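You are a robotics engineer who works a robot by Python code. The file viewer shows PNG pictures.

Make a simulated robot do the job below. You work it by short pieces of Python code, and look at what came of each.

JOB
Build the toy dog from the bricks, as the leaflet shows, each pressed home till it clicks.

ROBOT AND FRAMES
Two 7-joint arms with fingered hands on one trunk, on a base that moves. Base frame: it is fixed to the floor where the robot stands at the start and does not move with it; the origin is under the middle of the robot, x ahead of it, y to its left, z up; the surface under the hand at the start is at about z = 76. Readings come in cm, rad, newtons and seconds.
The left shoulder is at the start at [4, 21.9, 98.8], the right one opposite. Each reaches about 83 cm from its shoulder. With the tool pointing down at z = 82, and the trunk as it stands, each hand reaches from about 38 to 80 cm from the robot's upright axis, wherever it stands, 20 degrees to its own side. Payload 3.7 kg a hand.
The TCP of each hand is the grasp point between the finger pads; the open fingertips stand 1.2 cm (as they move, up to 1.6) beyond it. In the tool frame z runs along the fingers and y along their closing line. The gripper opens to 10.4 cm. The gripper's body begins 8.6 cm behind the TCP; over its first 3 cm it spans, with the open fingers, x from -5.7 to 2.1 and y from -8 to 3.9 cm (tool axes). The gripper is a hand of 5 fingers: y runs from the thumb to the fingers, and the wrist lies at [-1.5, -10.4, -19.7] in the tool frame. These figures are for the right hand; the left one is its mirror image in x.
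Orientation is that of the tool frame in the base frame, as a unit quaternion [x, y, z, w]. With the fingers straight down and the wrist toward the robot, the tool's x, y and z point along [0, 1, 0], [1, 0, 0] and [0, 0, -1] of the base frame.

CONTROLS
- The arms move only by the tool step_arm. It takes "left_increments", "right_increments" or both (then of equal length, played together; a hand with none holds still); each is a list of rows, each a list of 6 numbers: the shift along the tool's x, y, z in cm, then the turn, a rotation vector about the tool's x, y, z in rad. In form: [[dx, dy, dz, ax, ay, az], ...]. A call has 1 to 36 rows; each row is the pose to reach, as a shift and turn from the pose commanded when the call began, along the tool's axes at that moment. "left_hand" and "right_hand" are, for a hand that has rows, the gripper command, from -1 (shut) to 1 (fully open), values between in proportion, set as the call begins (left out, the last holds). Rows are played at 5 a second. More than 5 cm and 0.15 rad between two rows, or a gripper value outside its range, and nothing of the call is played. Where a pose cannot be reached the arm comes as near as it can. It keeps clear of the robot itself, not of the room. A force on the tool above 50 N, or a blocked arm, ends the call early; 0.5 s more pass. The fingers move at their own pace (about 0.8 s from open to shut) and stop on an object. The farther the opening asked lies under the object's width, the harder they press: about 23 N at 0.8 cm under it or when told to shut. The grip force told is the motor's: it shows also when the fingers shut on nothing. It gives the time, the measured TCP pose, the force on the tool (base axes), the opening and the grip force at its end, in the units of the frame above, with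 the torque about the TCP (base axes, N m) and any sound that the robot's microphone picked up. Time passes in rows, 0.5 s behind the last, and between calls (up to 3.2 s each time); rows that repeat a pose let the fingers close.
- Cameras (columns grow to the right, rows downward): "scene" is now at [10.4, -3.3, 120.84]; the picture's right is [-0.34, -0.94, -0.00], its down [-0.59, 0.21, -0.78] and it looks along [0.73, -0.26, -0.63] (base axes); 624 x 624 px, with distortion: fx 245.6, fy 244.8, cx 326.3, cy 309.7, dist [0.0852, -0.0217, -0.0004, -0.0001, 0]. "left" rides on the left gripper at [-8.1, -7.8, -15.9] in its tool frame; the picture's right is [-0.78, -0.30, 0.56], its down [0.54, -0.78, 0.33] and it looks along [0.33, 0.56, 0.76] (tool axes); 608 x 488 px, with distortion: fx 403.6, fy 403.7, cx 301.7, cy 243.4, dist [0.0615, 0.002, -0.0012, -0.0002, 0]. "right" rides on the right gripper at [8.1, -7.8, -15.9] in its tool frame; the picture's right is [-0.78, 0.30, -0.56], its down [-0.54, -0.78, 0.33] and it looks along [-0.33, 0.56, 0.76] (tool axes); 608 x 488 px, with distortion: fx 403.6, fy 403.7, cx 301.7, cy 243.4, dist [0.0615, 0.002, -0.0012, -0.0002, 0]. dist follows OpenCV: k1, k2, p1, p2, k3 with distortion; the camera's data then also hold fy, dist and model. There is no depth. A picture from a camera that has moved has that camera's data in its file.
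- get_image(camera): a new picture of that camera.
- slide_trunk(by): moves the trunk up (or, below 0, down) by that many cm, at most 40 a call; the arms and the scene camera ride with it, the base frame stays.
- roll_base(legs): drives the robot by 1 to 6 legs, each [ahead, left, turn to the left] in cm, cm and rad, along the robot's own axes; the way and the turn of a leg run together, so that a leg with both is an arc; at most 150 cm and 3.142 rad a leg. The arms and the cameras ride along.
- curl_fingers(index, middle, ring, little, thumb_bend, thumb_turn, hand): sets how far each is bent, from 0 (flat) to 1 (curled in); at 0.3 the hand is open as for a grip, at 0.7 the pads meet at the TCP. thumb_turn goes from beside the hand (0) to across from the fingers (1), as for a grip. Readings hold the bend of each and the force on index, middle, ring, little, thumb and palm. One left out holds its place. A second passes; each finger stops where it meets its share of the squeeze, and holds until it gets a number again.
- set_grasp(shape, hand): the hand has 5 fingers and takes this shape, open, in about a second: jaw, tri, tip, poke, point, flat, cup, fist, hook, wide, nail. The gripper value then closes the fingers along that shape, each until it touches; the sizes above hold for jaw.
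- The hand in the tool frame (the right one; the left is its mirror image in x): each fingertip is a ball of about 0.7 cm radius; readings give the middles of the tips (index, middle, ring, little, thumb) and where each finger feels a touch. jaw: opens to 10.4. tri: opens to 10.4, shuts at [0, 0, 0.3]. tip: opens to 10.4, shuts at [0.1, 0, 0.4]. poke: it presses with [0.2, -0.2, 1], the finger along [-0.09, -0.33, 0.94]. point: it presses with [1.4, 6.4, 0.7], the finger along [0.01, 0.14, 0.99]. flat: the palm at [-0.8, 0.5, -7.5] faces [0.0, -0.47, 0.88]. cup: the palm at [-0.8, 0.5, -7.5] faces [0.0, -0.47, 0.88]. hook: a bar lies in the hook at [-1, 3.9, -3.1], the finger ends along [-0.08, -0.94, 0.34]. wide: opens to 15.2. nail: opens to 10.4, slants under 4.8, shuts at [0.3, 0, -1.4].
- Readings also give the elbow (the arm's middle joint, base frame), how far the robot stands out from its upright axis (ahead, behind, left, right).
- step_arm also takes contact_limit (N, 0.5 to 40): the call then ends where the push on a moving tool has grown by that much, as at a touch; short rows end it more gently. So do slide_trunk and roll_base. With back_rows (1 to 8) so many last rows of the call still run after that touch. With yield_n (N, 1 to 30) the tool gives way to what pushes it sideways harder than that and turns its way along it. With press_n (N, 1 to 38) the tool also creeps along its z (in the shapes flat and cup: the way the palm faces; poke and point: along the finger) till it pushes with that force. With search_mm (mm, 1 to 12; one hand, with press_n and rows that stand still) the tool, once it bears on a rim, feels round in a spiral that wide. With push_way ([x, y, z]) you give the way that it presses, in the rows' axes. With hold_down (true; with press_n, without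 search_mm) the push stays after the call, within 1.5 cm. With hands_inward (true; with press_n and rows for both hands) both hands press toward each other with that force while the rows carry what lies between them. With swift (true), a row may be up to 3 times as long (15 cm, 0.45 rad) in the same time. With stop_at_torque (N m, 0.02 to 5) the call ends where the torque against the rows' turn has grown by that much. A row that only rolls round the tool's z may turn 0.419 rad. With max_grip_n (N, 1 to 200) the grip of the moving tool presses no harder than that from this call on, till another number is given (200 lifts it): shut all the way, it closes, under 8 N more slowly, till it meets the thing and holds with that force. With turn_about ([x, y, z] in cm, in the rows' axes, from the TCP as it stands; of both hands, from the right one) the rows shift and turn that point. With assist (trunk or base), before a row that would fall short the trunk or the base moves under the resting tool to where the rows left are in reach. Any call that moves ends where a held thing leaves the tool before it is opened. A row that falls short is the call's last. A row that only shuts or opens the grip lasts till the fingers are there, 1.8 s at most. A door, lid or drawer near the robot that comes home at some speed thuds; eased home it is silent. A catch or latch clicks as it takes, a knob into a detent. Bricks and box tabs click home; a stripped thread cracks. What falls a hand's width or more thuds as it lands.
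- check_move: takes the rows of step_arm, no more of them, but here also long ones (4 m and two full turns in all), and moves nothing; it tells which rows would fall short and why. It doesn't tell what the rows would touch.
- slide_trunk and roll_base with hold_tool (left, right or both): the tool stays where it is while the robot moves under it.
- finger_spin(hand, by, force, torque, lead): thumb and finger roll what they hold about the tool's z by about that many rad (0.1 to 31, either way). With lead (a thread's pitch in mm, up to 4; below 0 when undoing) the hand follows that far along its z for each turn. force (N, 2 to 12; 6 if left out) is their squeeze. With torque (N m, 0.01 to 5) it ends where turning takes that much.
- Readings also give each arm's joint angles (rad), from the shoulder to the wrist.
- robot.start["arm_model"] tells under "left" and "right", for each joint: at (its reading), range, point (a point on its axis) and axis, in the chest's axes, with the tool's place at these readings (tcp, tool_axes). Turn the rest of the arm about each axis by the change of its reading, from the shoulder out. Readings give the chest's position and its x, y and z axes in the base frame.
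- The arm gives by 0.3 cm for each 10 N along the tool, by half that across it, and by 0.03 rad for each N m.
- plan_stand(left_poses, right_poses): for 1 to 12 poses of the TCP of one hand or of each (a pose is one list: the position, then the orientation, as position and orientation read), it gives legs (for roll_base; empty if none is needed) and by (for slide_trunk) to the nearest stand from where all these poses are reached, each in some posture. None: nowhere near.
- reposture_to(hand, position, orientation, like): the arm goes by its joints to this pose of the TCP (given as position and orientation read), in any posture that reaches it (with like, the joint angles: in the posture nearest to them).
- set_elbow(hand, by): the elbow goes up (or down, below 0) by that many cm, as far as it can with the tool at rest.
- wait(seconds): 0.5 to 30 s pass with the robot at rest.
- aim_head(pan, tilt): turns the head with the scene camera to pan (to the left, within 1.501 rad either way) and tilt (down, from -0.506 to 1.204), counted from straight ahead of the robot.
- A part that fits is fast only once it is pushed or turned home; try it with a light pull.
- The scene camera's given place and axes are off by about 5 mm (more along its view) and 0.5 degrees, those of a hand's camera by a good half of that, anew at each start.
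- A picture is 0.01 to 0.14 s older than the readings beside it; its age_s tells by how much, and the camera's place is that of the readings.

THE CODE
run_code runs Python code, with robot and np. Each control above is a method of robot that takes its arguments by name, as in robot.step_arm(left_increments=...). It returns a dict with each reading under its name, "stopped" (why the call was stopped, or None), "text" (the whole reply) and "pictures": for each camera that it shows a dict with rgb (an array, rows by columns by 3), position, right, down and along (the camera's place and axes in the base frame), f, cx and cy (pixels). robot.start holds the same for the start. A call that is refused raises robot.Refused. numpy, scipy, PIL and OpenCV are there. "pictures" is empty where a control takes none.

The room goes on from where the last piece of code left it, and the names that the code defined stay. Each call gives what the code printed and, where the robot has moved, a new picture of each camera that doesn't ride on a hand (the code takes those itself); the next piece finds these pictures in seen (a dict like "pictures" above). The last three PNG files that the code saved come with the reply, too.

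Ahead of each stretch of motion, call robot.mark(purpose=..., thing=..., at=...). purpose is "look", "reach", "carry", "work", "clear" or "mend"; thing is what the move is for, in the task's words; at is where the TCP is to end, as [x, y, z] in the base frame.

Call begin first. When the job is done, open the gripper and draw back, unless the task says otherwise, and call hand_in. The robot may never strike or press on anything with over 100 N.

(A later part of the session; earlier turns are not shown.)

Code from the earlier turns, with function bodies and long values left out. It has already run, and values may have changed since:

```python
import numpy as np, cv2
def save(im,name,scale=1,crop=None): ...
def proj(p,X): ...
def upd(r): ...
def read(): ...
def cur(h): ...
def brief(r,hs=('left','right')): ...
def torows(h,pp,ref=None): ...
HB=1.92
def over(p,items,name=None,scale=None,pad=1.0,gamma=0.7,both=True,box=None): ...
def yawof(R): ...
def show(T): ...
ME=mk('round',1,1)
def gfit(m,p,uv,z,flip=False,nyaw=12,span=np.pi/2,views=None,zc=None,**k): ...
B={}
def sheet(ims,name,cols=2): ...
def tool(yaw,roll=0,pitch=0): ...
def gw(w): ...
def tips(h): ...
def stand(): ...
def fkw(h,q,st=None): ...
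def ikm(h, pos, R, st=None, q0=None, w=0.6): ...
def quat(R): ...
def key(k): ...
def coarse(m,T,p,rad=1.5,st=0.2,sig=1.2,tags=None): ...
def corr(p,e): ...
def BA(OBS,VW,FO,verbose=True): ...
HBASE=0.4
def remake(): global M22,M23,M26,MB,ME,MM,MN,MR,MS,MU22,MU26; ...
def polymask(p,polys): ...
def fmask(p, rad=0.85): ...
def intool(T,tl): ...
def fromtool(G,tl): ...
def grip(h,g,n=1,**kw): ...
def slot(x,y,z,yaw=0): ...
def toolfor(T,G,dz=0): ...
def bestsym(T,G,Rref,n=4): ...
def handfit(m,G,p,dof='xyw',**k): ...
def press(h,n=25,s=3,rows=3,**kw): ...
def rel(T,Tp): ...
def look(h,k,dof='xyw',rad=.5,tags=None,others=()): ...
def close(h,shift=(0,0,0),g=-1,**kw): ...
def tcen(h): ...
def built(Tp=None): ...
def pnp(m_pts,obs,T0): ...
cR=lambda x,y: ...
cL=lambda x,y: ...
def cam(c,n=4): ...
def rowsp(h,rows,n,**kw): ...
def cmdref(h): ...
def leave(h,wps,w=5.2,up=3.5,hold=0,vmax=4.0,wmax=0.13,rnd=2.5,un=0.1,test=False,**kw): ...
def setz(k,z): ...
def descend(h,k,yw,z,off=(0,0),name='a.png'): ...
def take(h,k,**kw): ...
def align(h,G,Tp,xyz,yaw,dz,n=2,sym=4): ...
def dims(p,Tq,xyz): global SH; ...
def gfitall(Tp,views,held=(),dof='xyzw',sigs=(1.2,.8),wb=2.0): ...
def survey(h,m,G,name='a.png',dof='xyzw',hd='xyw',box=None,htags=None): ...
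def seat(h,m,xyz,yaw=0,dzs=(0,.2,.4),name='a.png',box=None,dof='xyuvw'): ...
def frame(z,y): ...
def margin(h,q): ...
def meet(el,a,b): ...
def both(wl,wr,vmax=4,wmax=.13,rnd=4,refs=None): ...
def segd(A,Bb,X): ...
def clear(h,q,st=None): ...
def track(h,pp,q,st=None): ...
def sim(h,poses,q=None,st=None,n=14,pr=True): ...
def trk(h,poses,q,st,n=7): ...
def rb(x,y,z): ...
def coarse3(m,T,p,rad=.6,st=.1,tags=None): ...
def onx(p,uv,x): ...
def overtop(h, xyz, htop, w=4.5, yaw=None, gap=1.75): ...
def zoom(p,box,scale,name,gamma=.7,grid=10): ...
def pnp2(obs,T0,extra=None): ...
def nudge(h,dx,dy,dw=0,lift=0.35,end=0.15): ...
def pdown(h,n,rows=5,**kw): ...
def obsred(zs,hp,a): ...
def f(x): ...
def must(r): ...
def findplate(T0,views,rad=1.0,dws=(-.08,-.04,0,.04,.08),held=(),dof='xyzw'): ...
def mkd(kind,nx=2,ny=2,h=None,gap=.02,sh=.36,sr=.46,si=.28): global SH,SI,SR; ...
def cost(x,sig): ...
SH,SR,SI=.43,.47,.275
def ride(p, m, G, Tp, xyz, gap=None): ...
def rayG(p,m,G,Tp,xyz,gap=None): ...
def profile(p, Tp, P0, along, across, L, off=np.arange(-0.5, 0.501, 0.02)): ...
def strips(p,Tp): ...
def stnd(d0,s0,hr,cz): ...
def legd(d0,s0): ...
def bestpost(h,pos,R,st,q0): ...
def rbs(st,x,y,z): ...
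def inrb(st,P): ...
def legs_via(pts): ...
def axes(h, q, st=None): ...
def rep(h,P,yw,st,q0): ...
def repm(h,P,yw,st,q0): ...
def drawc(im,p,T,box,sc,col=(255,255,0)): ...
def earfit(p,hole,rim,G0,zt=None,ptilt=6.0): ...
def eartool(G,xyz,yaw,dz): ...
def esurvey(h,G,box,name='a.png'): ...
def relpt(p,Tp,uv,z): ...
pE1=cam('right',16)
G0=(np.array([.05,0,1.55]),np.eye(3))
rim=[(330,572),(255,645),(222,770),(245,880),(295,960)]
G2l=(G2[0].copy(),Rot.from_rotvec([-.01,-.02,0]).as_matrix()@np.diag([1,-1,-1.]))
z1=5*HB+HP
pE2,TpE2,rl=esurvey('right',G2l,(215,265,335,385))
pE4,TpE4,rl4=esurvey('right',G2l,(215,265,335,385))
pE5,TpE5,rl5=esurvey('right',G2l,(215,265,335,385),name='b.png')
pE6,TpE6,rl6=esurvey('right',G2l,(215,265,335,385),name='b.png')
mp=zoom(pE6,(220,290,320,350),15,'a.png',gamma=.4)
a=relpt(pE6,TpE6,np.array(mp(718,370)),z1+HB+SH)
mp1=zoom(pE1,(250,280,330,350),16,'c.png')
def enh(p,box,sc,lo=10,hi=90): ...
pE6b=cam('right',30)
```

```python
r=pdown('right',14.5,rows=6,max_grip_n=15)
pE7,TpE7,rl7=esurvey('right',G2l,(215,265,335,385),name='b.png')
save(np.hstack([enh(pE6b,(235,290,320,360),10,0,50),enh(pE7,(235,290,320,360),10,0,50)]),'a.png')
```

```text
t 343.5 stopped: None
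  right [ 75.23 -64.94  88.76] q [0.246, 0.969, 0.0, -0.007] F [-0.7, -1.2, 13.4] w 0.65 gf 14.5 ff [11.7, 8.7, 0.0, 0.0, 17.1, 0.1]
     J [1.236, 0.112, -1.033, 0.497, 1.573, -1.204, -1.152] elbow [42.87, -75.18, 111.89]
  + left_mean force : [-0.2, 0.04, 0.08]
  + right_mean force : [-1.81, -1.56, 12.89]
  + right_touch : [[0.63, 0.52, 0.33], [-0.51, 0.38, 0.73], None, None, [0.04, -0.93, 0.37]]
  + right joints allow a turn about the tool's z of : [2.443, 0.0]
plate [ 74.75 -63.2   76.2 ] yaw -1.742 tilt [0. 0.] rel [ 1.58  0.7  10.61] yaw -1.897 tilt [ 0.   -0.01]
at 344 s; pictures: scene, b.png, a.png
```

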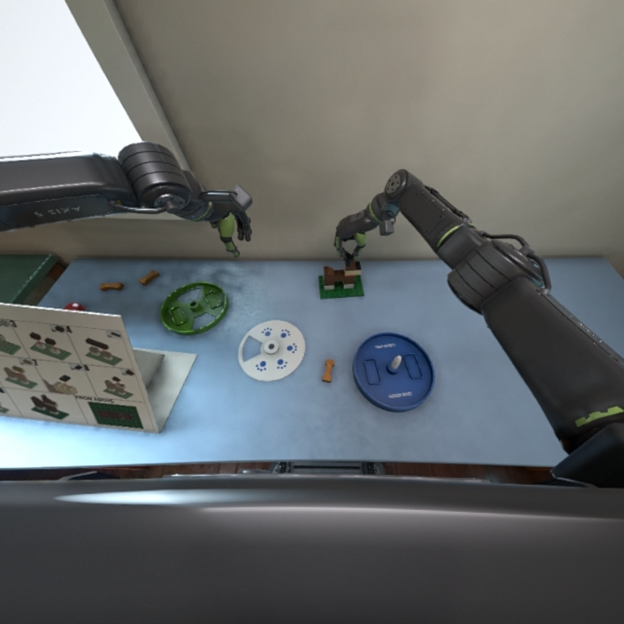

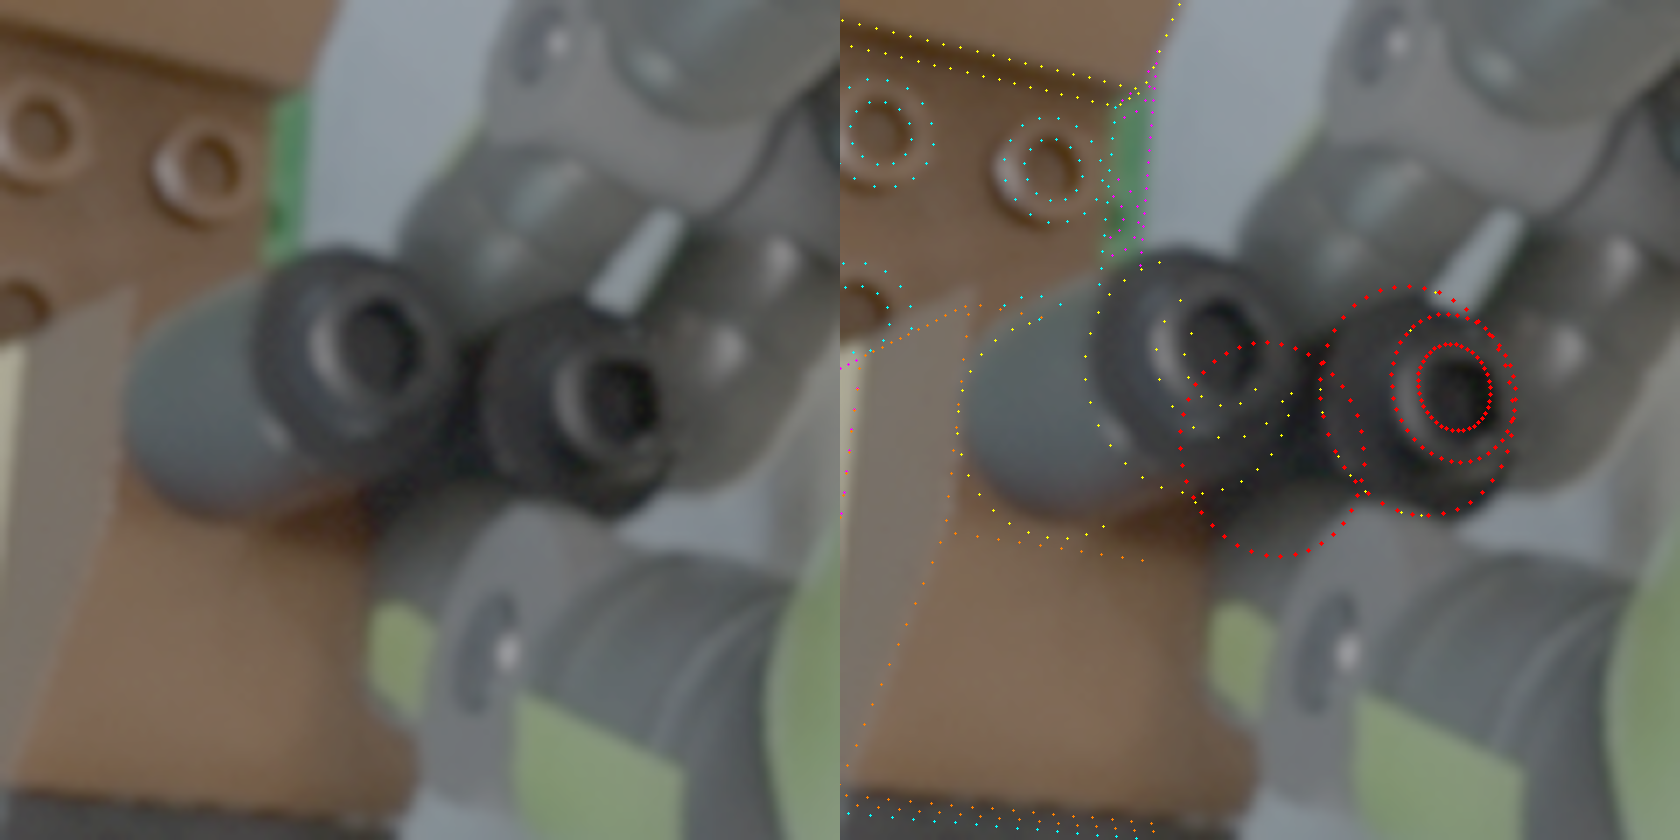

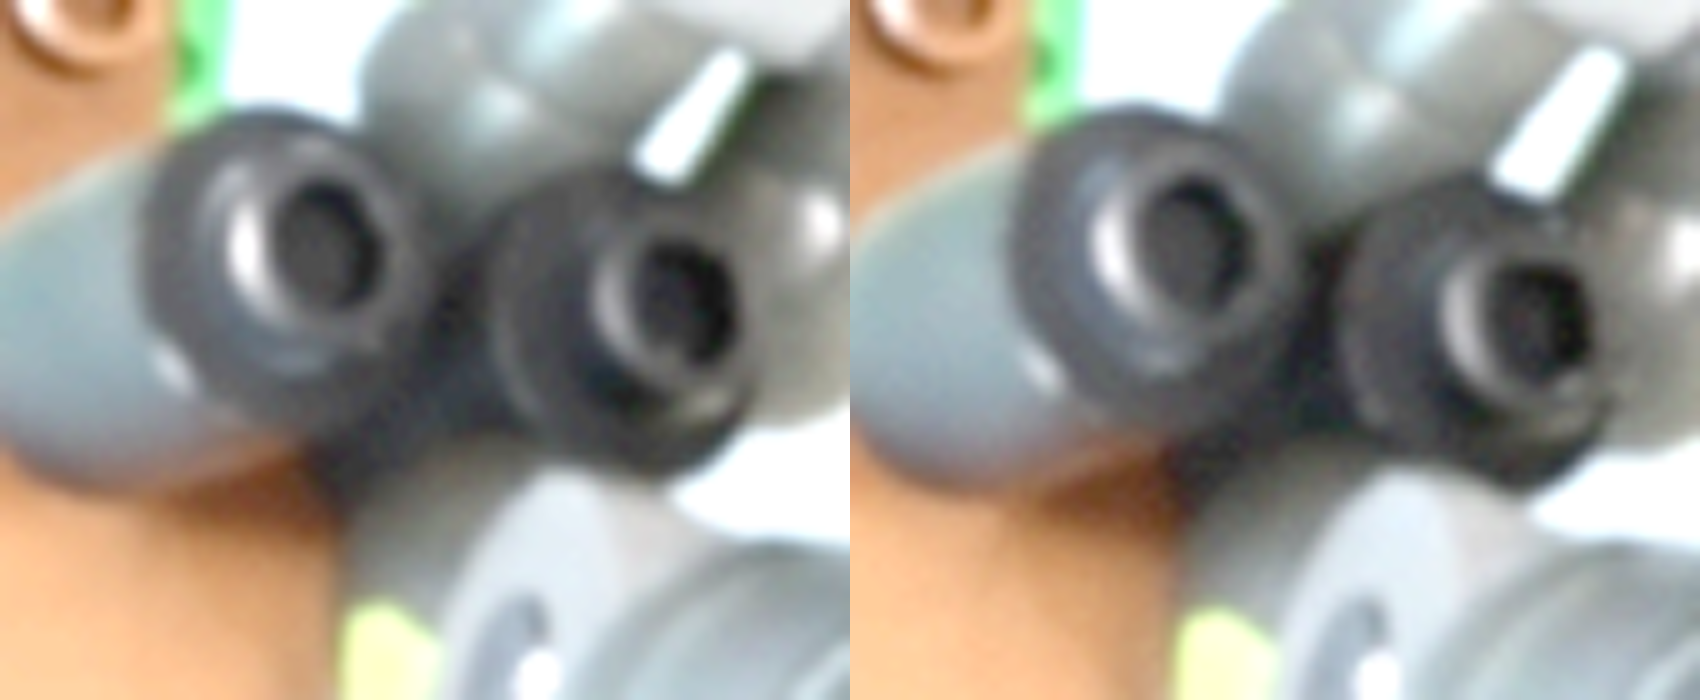

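```python
print(r['text'])
pE7b=fmask(cam('right',40))
box=(228,290,322,360);sc=16
im=enh(pE7b,box,sc,1,40)
def circ(im,p,T,box,sc,col,rs=((.76,0),(.76,HB),(SR,HB+SH),(SI,HB+SH))):
    for r_,z_ in rs:
        k=np.arange(40)*np.pi/20;X=np.c_[r_*np.cos(k),r_*np.sin(k),np.full(40,z_)]@T[1].T+T[0]
        for u in proj(p,X): cv2.circle(im,(int((u[0]-box[0]+.5)*sc-.5),int((u[1]-box[1]+.5)*sc-.5)),2,col,-1)
def Tat(Tp,x,y,z): return (Tp[0]+Tp[1]@[x,y,HBASE+z],Tp[1])
save(im,'a.png')
im2=im.copy();circ(im2,pE7b,Tat(TpE7,1.55,-.78,z1),box,sc,(255,255,0));circ(im2,pE7b,Tat(TpE7,1.55,.82,z1),box,sc,(255,0,0));save(im2,'b.png')
```

```text
time: 343.5
left_position: [72.65, -37.5, 101.29]
left_orientation: [0.834, 0.552, -0.001, 0.0]
left_wrist_force: [-0.1, -0.4, 0.2]
left_mean force: [-0.2, 0.04, 0.08]
left_torque: [0.0, 0.0, 0.01]
left_gripper_width: 3.64
left_gripper_force: 0.0
left_shape: tri
left_bend: [0.56, 0.56, 0.95, 0.96, 0.55, 1.0]
left_finger forces: [0.0, 0.1, 0.0, 0.0, 0.0, 0.0]
left_fingertips: [[-0.96, 2.53, 0.41], [0.81, 2.65, 0.4], [2.49, -0.78, -5.5], [3.54, -0.82, -6.16], [-0.03, -2.57, 0.31]]
left_joint angles: [1.798, 0.894, -1.873, 1.876, -2.016, 1.007, -2.128]
left_elbow: [51.36, -5.39, 125.43]
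right_position: [75.23, -64.94, 88.76]
right_orientation: [0.246, 0.969, 0.0, -0.007]
right_wrist_force: [-0.7, -1.2, 13.4]
right_mean force: [-1.81, -1.56, 12.89]
right_torque: [-0.02, -0.02, -0.02]
right_gripper_width: 0.65
right_gripper_force: 14.5
right_shape: tri
right_bend: [0.69, 0.7, 1.0, 1.0, 0.65, 1.0]
right_finger forces: [11.7, 8.7, 0.0, 0.0, 17.1, 0.1]
right_fingertips: [[0.94, 0.79, 0.42], [-0.93, 0.52, 0.26], [-2.52, -0.53, -6.57], [-3.7, -0.59, -7.02], [0.08, -1.42, 0.31]]
right_touch: [[0.63, 0.52, 0.33], [-0.51, 0.38, 0.73], -, -, [0.04, -0.93, 0.37]]
right_joint angles: [1.236, 0.112, -1.033, 0.497, 1.573, -1.204, -1.152]
right_elbow: [42.87, -75.18, 111.89]
right joints allow a turn about the tool's z of: [2.443, 0.0]
trunk travel left (down, up): [-45.1, 2.0]
robot x, y, heading: [15.7, -43.46, -0.258]
stands out: [70.0, 30.6, 52.8, 31.1]
chest position: [15.86, -42.91, 121.39]
chest axes: [[0.9654, -0.2607, -0.0015], [0.2607, 0.9654, -0.0007], [0.0017, 0.0003, 1.0]]
head pan, tilt: [0.0, 0.981]
at 344 s; pictures: a.png, b.png
```

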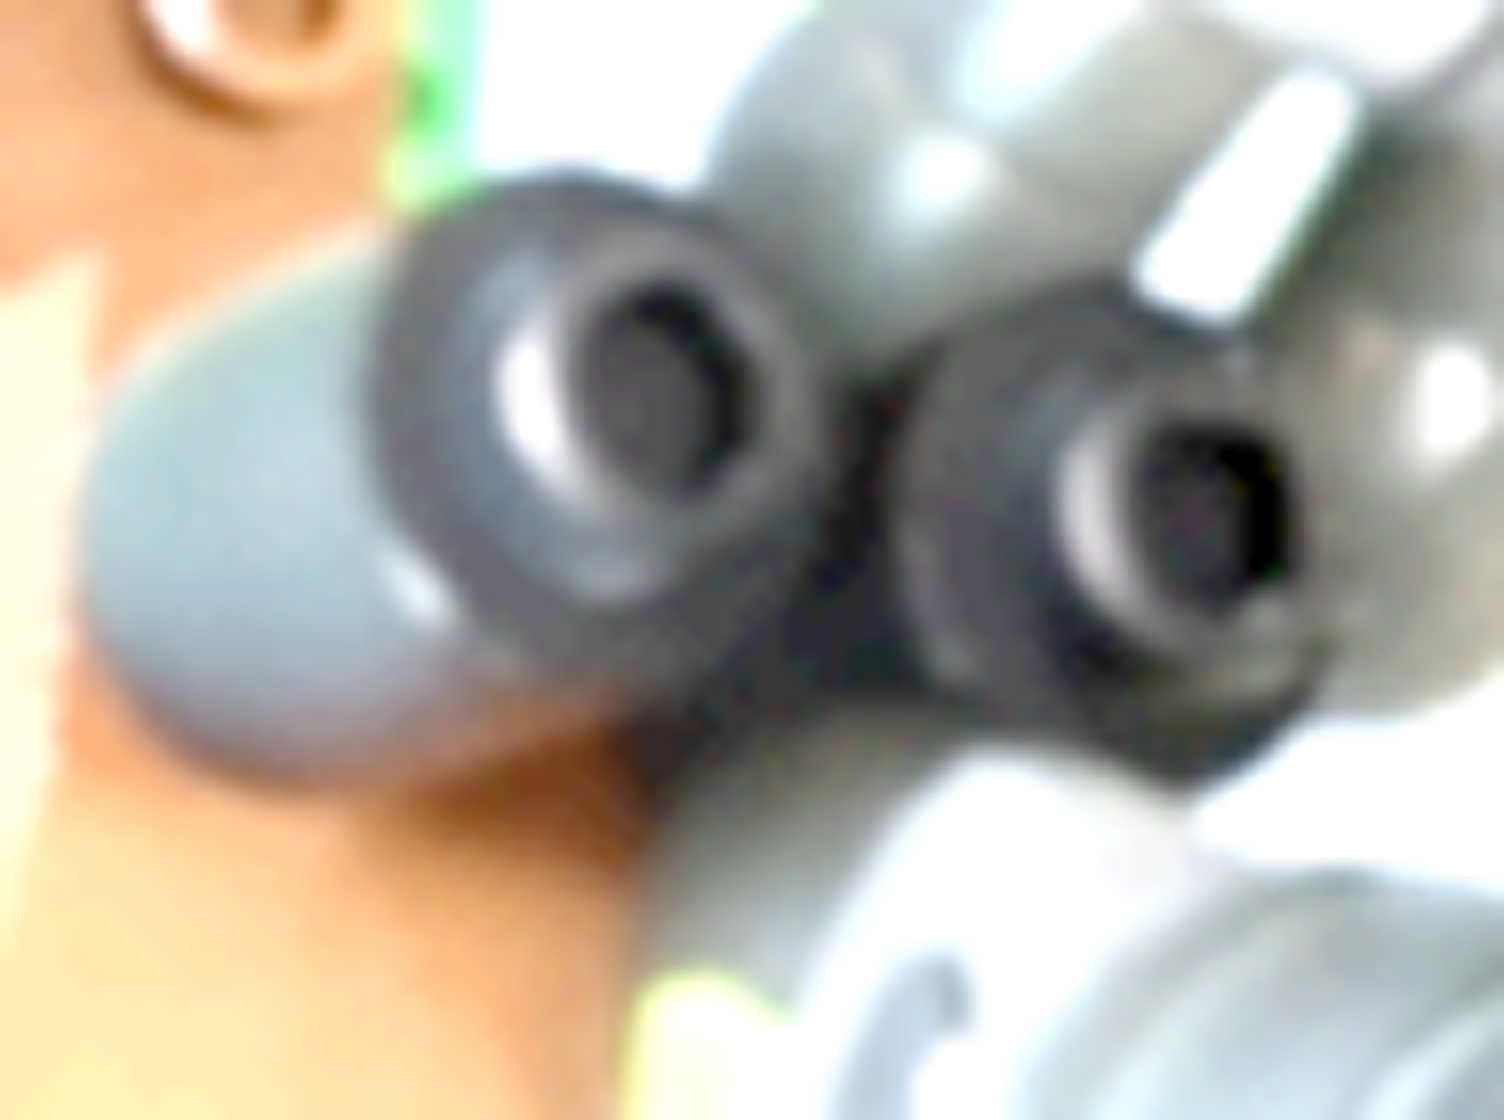

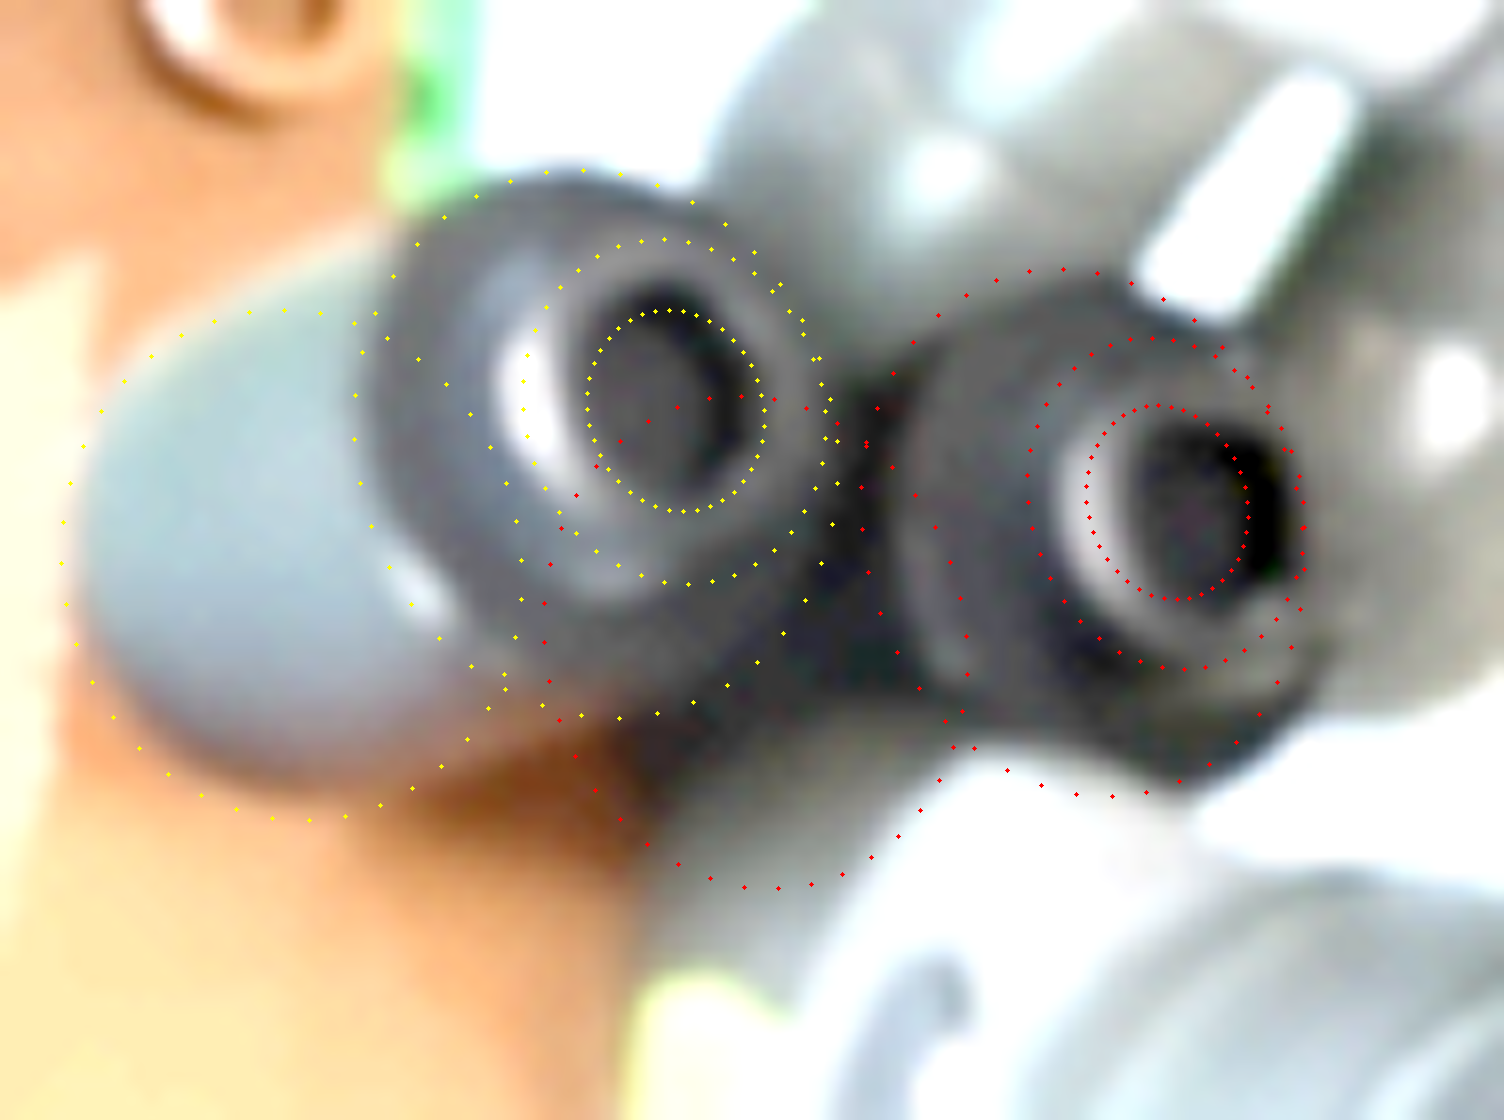

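```python
import linecache
ks=list(linecache.cache.keys());print(len(ks),ks[-5:],upd.__code__.co_filename,esurvey.__code__.co_filename,nudge.__code__.co_filename,relpt.__code__.co_filename)
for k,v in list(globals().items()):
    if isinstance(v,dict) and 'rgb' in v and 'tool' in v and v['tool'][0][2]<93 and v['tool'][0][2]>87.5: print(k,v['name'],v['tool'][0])
```

```text
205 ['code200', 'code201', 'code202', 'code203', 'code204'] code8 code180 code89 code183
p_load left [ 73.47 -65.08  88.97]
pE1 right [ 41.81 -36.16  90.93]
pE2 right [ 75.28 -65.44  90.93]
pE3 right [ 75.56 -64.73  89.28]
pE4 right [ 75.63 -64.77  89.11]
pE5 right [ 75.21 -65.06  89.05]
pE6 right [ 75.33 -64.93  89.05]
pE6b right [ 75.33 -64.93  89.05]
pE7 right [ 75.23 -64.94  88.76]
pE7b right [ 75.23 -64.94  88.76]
at 344 s; pictures: none, as the robot has not moved
```

```python
p0,R0=cur('right')
r=upd(robot.step_arm(right_increments=torows('right',[(p0+[0,0,.55],R0),(p0+[0,0,.9],R0),(p0+[0,0,.9],R0)])));brief(r,['right']);print(tips('right'))
pE8=fmask(cam('right',30));TpE8=gfitall(TpE7,[pE8],[(ME,fromtool(G2l,pE8['tool']))]);print(show(TpE8),show(rel(fromtool(G2l,pE8['tool']),TpE8)))
box=(228,290,322,360);sc=16
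im=enh(pE8,box,sc,1,50);save(im,'a.png')
```

```text
t 344.2 stopped: None
  right [ 75.38 -65.08  88.95] q [0.246, 0.969, -0.002, -0.011] F [0.3, -0.6, 2.5] w 0.61 gf 14.5 ff [9.4, 6.4, 0.0, 0.0, 14.3, 0.0]
     J [1.237, 0.115, -1.035, 0.51, 1.566, -1.21, -1.136] elbow [42.63, -74.95, 112.06]
  + right_touch : [[0.7, 0.51, 0.4], [-0.42, 0.36, 0.61], None, None, [0.05, -0.82, 0.2]]
  + right joints allow a turn about the tool's z of : [2.443, 0.0]
[[ 0.93  0.81  0.36]
 [-0.85  0.64  0.32]
 [-2.52 -0.53 -6.57]
 [-3.7  -0.59 -7.02]
 [-0.11 -1.31  0.31]]
[ 74.8  -63.3   76.31] yaw -1.742 tilt [0. 0.] [ 1.6   0.79 10.69] yaw -1.897 tilt [0. 0.]
at 344 s; pictures: scene, a.png
```

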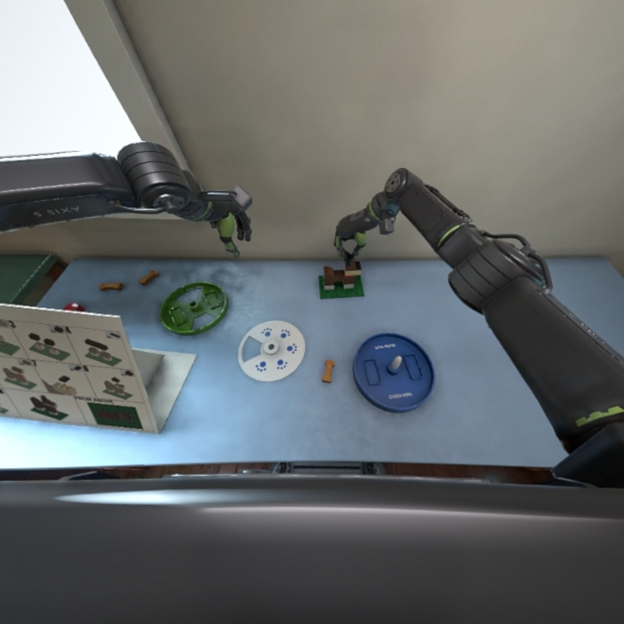

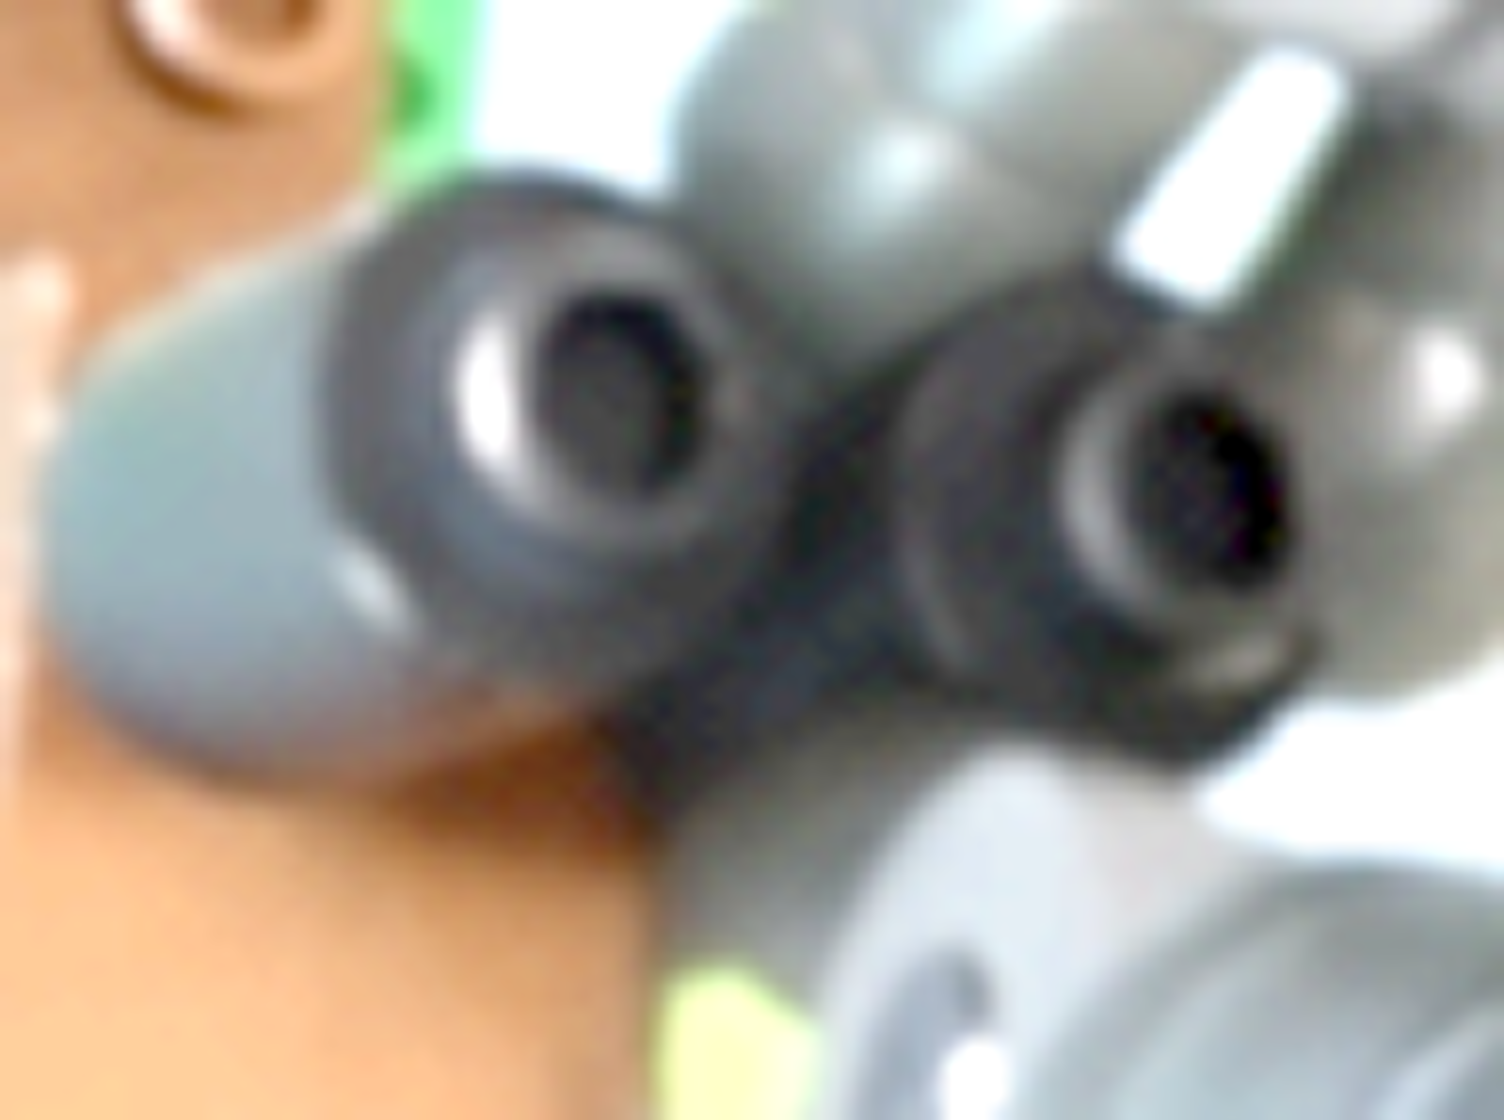

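```python
mz=lambda x,y:np.array((box[0]+(x+.5)/sc-.5,box[1]+(y+.5)/sc-.5))
a=relpt(pE8,TpE8,mz(620,394),z1+HB+SH);print('first',a)
for zz in (10.24,10.4,10.5,10.6,10.67):
    b=relpt(pE8,TpE8,mz(1210,490),zz+HB+SH);print(zz,b-a)
im2=im.copy();circ(im2,pE8,Tat(TpE8,a[0],a[1],z1),box,sc,(255,255,0),rs=((.72,0),(.72,HB),(SI,HB+SH)));circ(im2,pE8,Tat(TpE8,a[0],a[1]+1.6,z1+.4),box,sc,(255,0,0),rs=((.72,0),(.72,HB),(SI,HB+SH)));save(im2,'b.png')
ps=cam('scene',30);zoom(ps,(330,235,375,285),20,'c.png',gamma=.5)
```

```text
first [ 1.52 -0.8  12.99]
10.24 [-0.04  1.92  0.  ]
10.4 [0.01 1.82 0.16]
10.5 [0.04 1.76 0.26]
10.6 [0.06 1.69 0.36]
10.67 [0.08 1.65 0.43]
at 344 s; pictures: b.png, c.png
```

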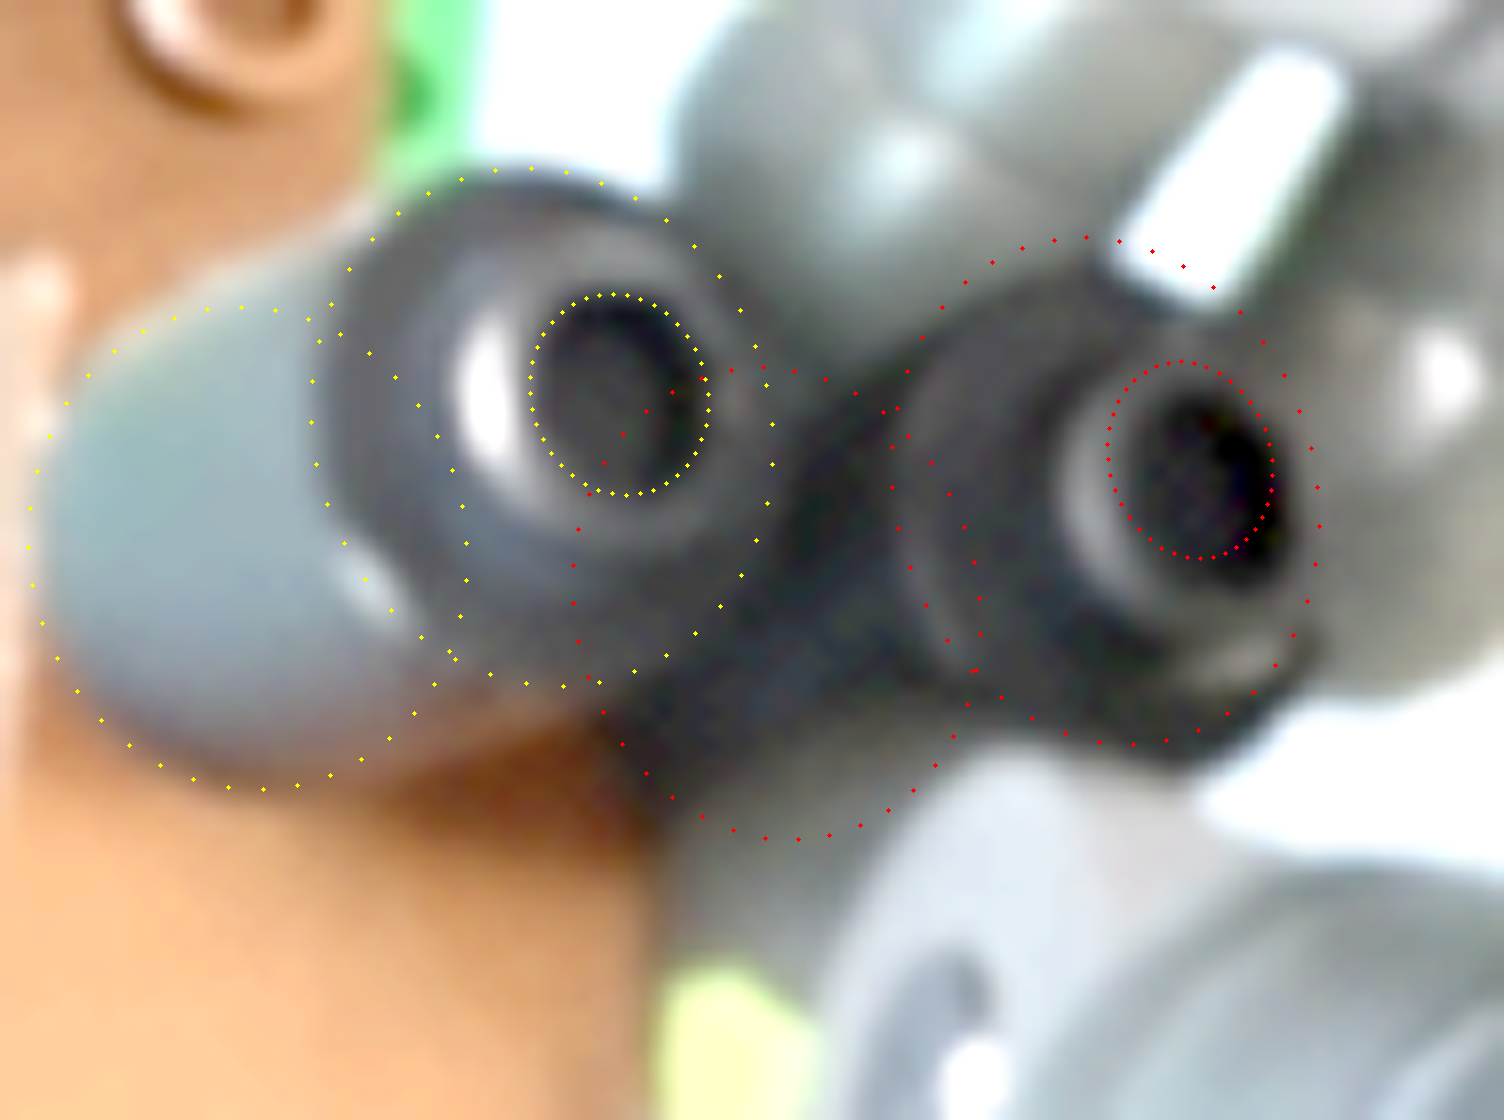

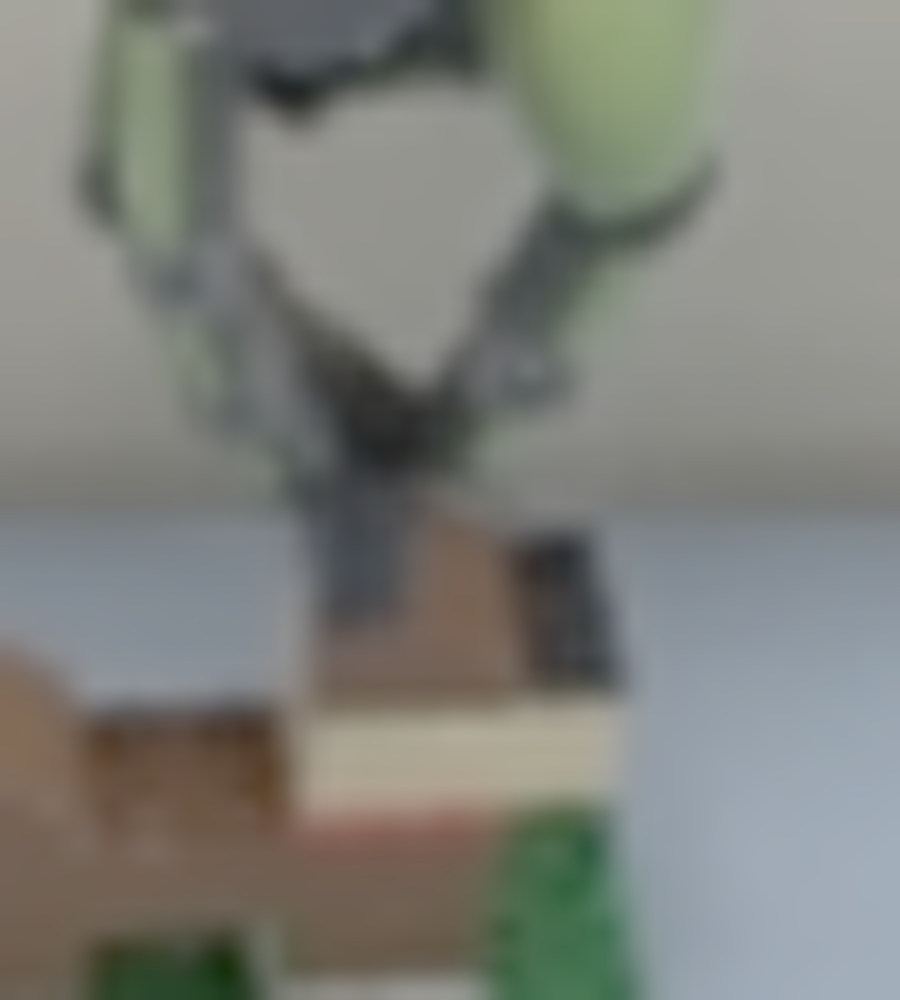

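```python
B['plate']=TpE8
must(nudge('right',-.11,-.05,lift=.75,end=.5));print(tips('right'))
pE9=fmask(cam('right',30));TpE9=gfitall(TpE8,[pE9],[(ME,fromtool(G2l,pE9['tool']))]);rl9=rel(fromtool(G2l,pE9['tool']),TpE9);print(show(TpE9),show(rl9))
im=enh(pE9,box,sc,1,50);save(im,'a.png')
```

```text
t 345.1 stopped: None
  right [ 75.24 -64.97  89.46] q [0.246, 0.969, -0.002, -0.012] F [-0.2, 0.0, -0.5] w 0.6 gf 15.2 ff [9.4, 6.3, 0.0, 0.1, 13.7, 0.1]
     J [1.236, 0.129, -1.033, 0.543, 1.56, -1.215, -1.114] elbow [42.56, -75.1, 112.07]
  + right_touch : [[0.71, 0.46, 0.39], [-0.48, 0.44, 0.56], None, None, [0.15, -0.8, 0.27]]
  + right joints allow a turn about the tool's z of : [2.443, 0.0]
[[ 0.83  0.91  0.39]
 [-0.85  0.64  0.32]
 [-2.52 -0.53 -6.57]
 [-3.7  -0.59 -7.02]
 [-0.11 -1.31  0.31]]
[ 74.73 -63.18  76.28] yaw -1.745 tilt [0. 0.] [ 1.62  0.73 11.24] yaw -1.894 tilt [0. 0.]
at 345 s; pictures: scene, a.png
```

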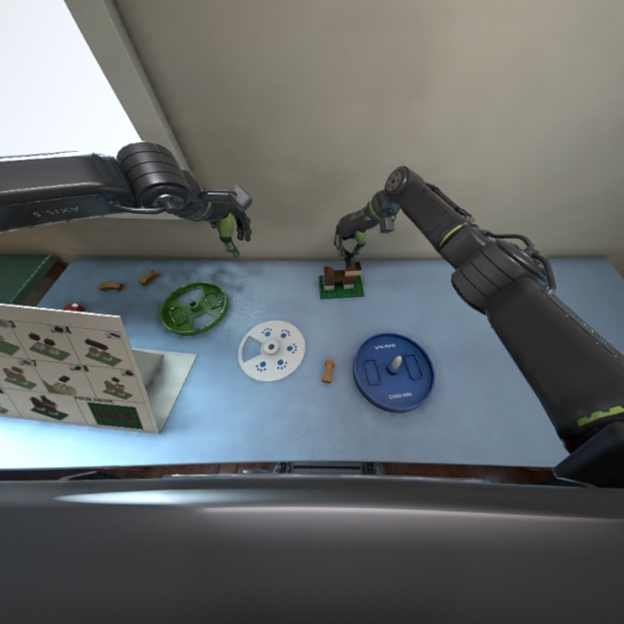

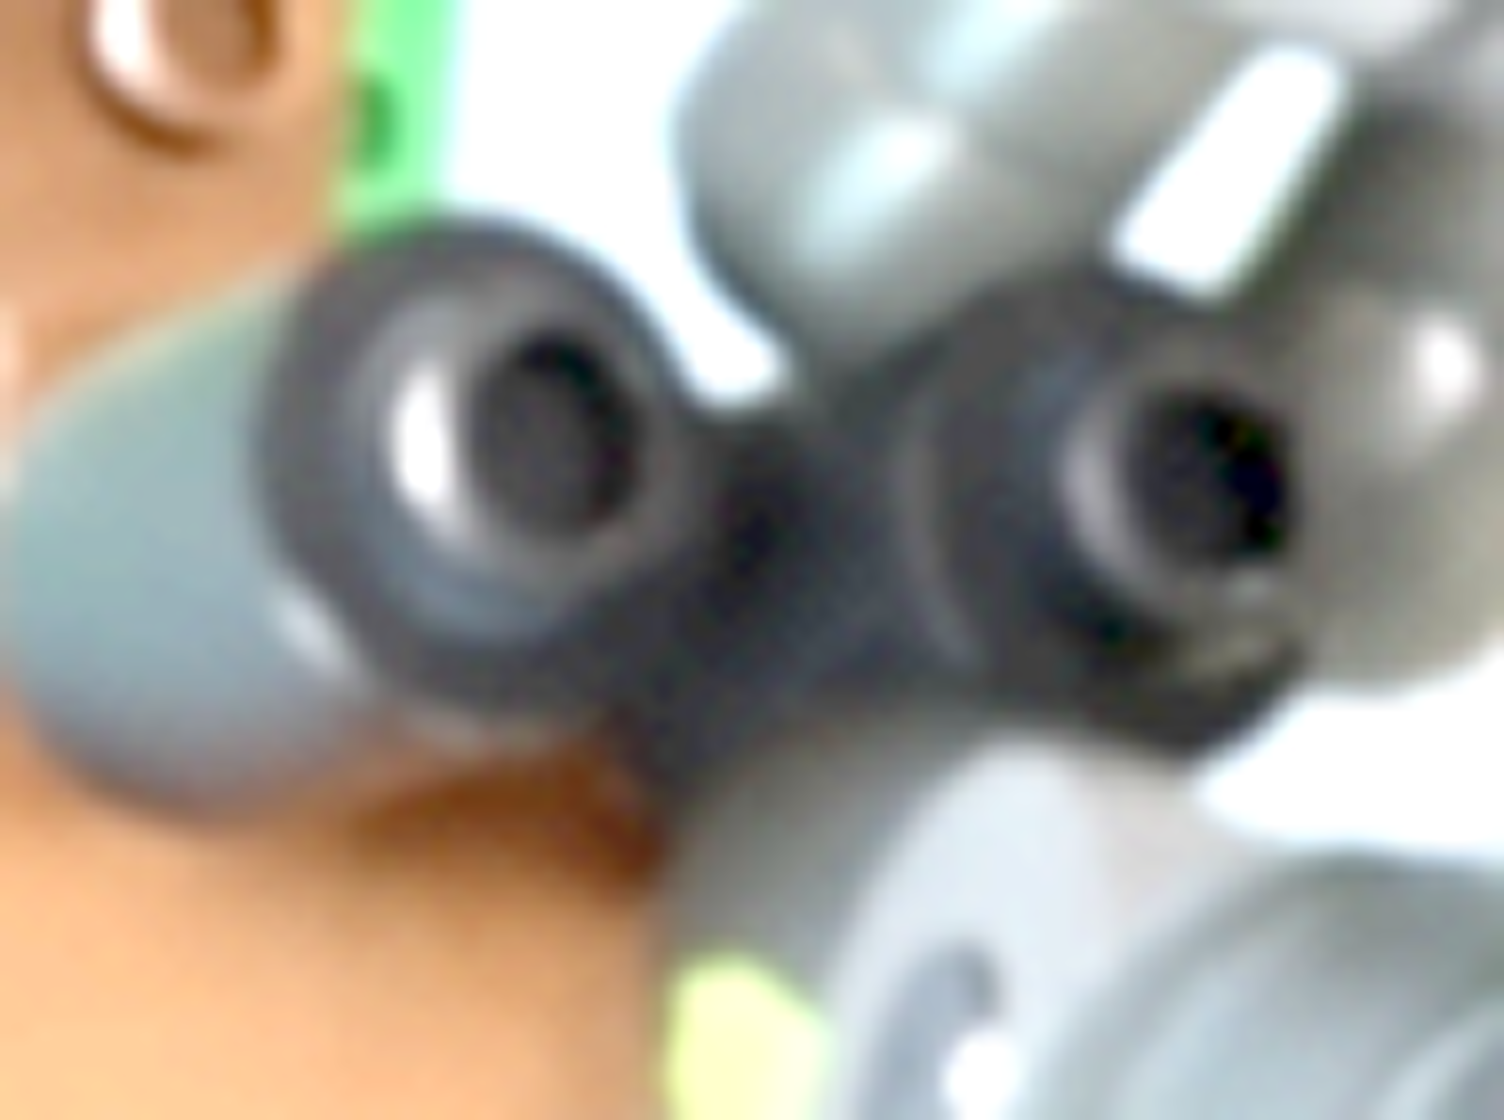

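```python
a=relpt(pE9,TpE9,mz(555,437),z1+HB+SH);print('first',a)
for zz in (11.05,11.12,11.2):
    b=relpt(pE9,TpE9,mz(1213,478),zz+HB+SH);print(zz,b-a)
im2=im.copy();circ(im2,pE9,Tat(TpE9,a[0],a[1],z1),box,sc,(255,255,0),rs=((.72,0),(.72,HB),(SI,HB+SH)));circ(im2,pE9,Tat(TpE9,a[0],a[1]+1.6,11.15),box,sc,(255,0,0),rs=((.72,0),(.72,HB),(SI,HB+SH)));save(im2,'b.png')
```

```text
first [ 1.55 -0.78 12.99]
11.05 [-0.    1.68  0.81]
11.12 [0.02 1.63 0.88]
11.2 [0.04 1.58 0.96]
at 345 s; pictures: b.png
```

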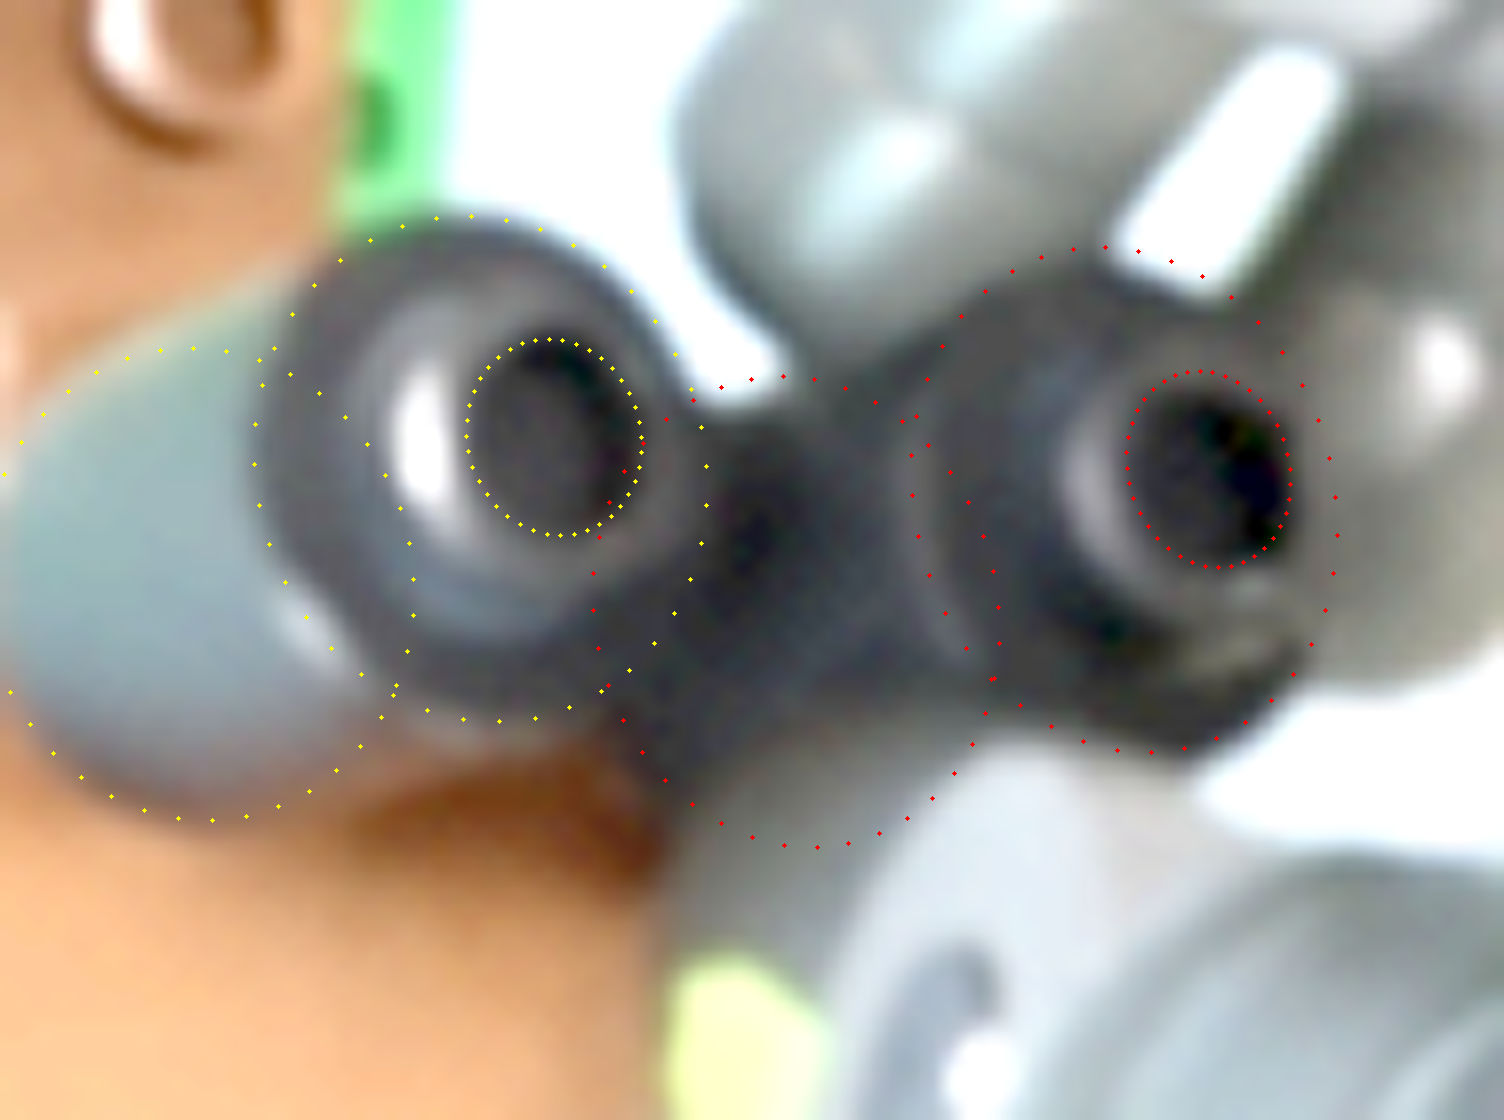

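```python
p0,R0=cur('right');d=R0.T@(TpE9[1]@[-0.08,0.0,0])
r=rowsp('right',[list(d)+[0,0,0]]*9,10,push_way=list(map(float,R0.T@[0,0,-1])));print(tips('right'))
pEa=fmask(cam('right',30));TpEa=gfitall(TpE9,[pEa],[(ME,fromtool(G2l,pEa['tool']))]);rla=rel(fromtool(G2l,pEa['tool']),TpEa);print(show(TpEa),show(rla))
im=enh(pEa,box,sc,1,50);save(im,'a.png')
```

```text
t 347.1 stopped: None
  right [ 75.27 -64.88  88.6 ] q [0.245, 0.969, 0.0, -0.01] F [-3.2, -1.3, 12.7] w 0.61 gf 15.4 ff [13.3, 9.1, 0.1, 0.0, 17.2, 0.0]
     J [1.234, 0.098, -1.023, 0.475, 1.562, -1.204, -1.162] elbow [42.64, -74.45, 111.98]
  + left_mean force : [-0.08, -0.02, -0.04]
  + right_mean force : [-1.66, -1.17, 7.08]
  + right_touch : [[0.46, 0.61, 0.41], [-0.55, 0.47, 0.7], None, None, [0.13, -0.82, 0.28]]
  + right joints allow a turn about the tool's z of : [2.443, 0.0]
[[ 0.73  0.84  0.43]
 [-0.85  0.64  0.32]
 [-2.52 -0.53 -6.57]
 [-3.7  -0.59 -7.02]
 [-0.11 -1.31  0.31]]
[ 74.73 -63.18  76.3 ] yaw -1.745 tilt [0. 0.] [ 1.52  0.74 10.35] yaw -1.892 tilt [ 0.01 -0.  ]
at 347 s; pictures: scene, a.png
```

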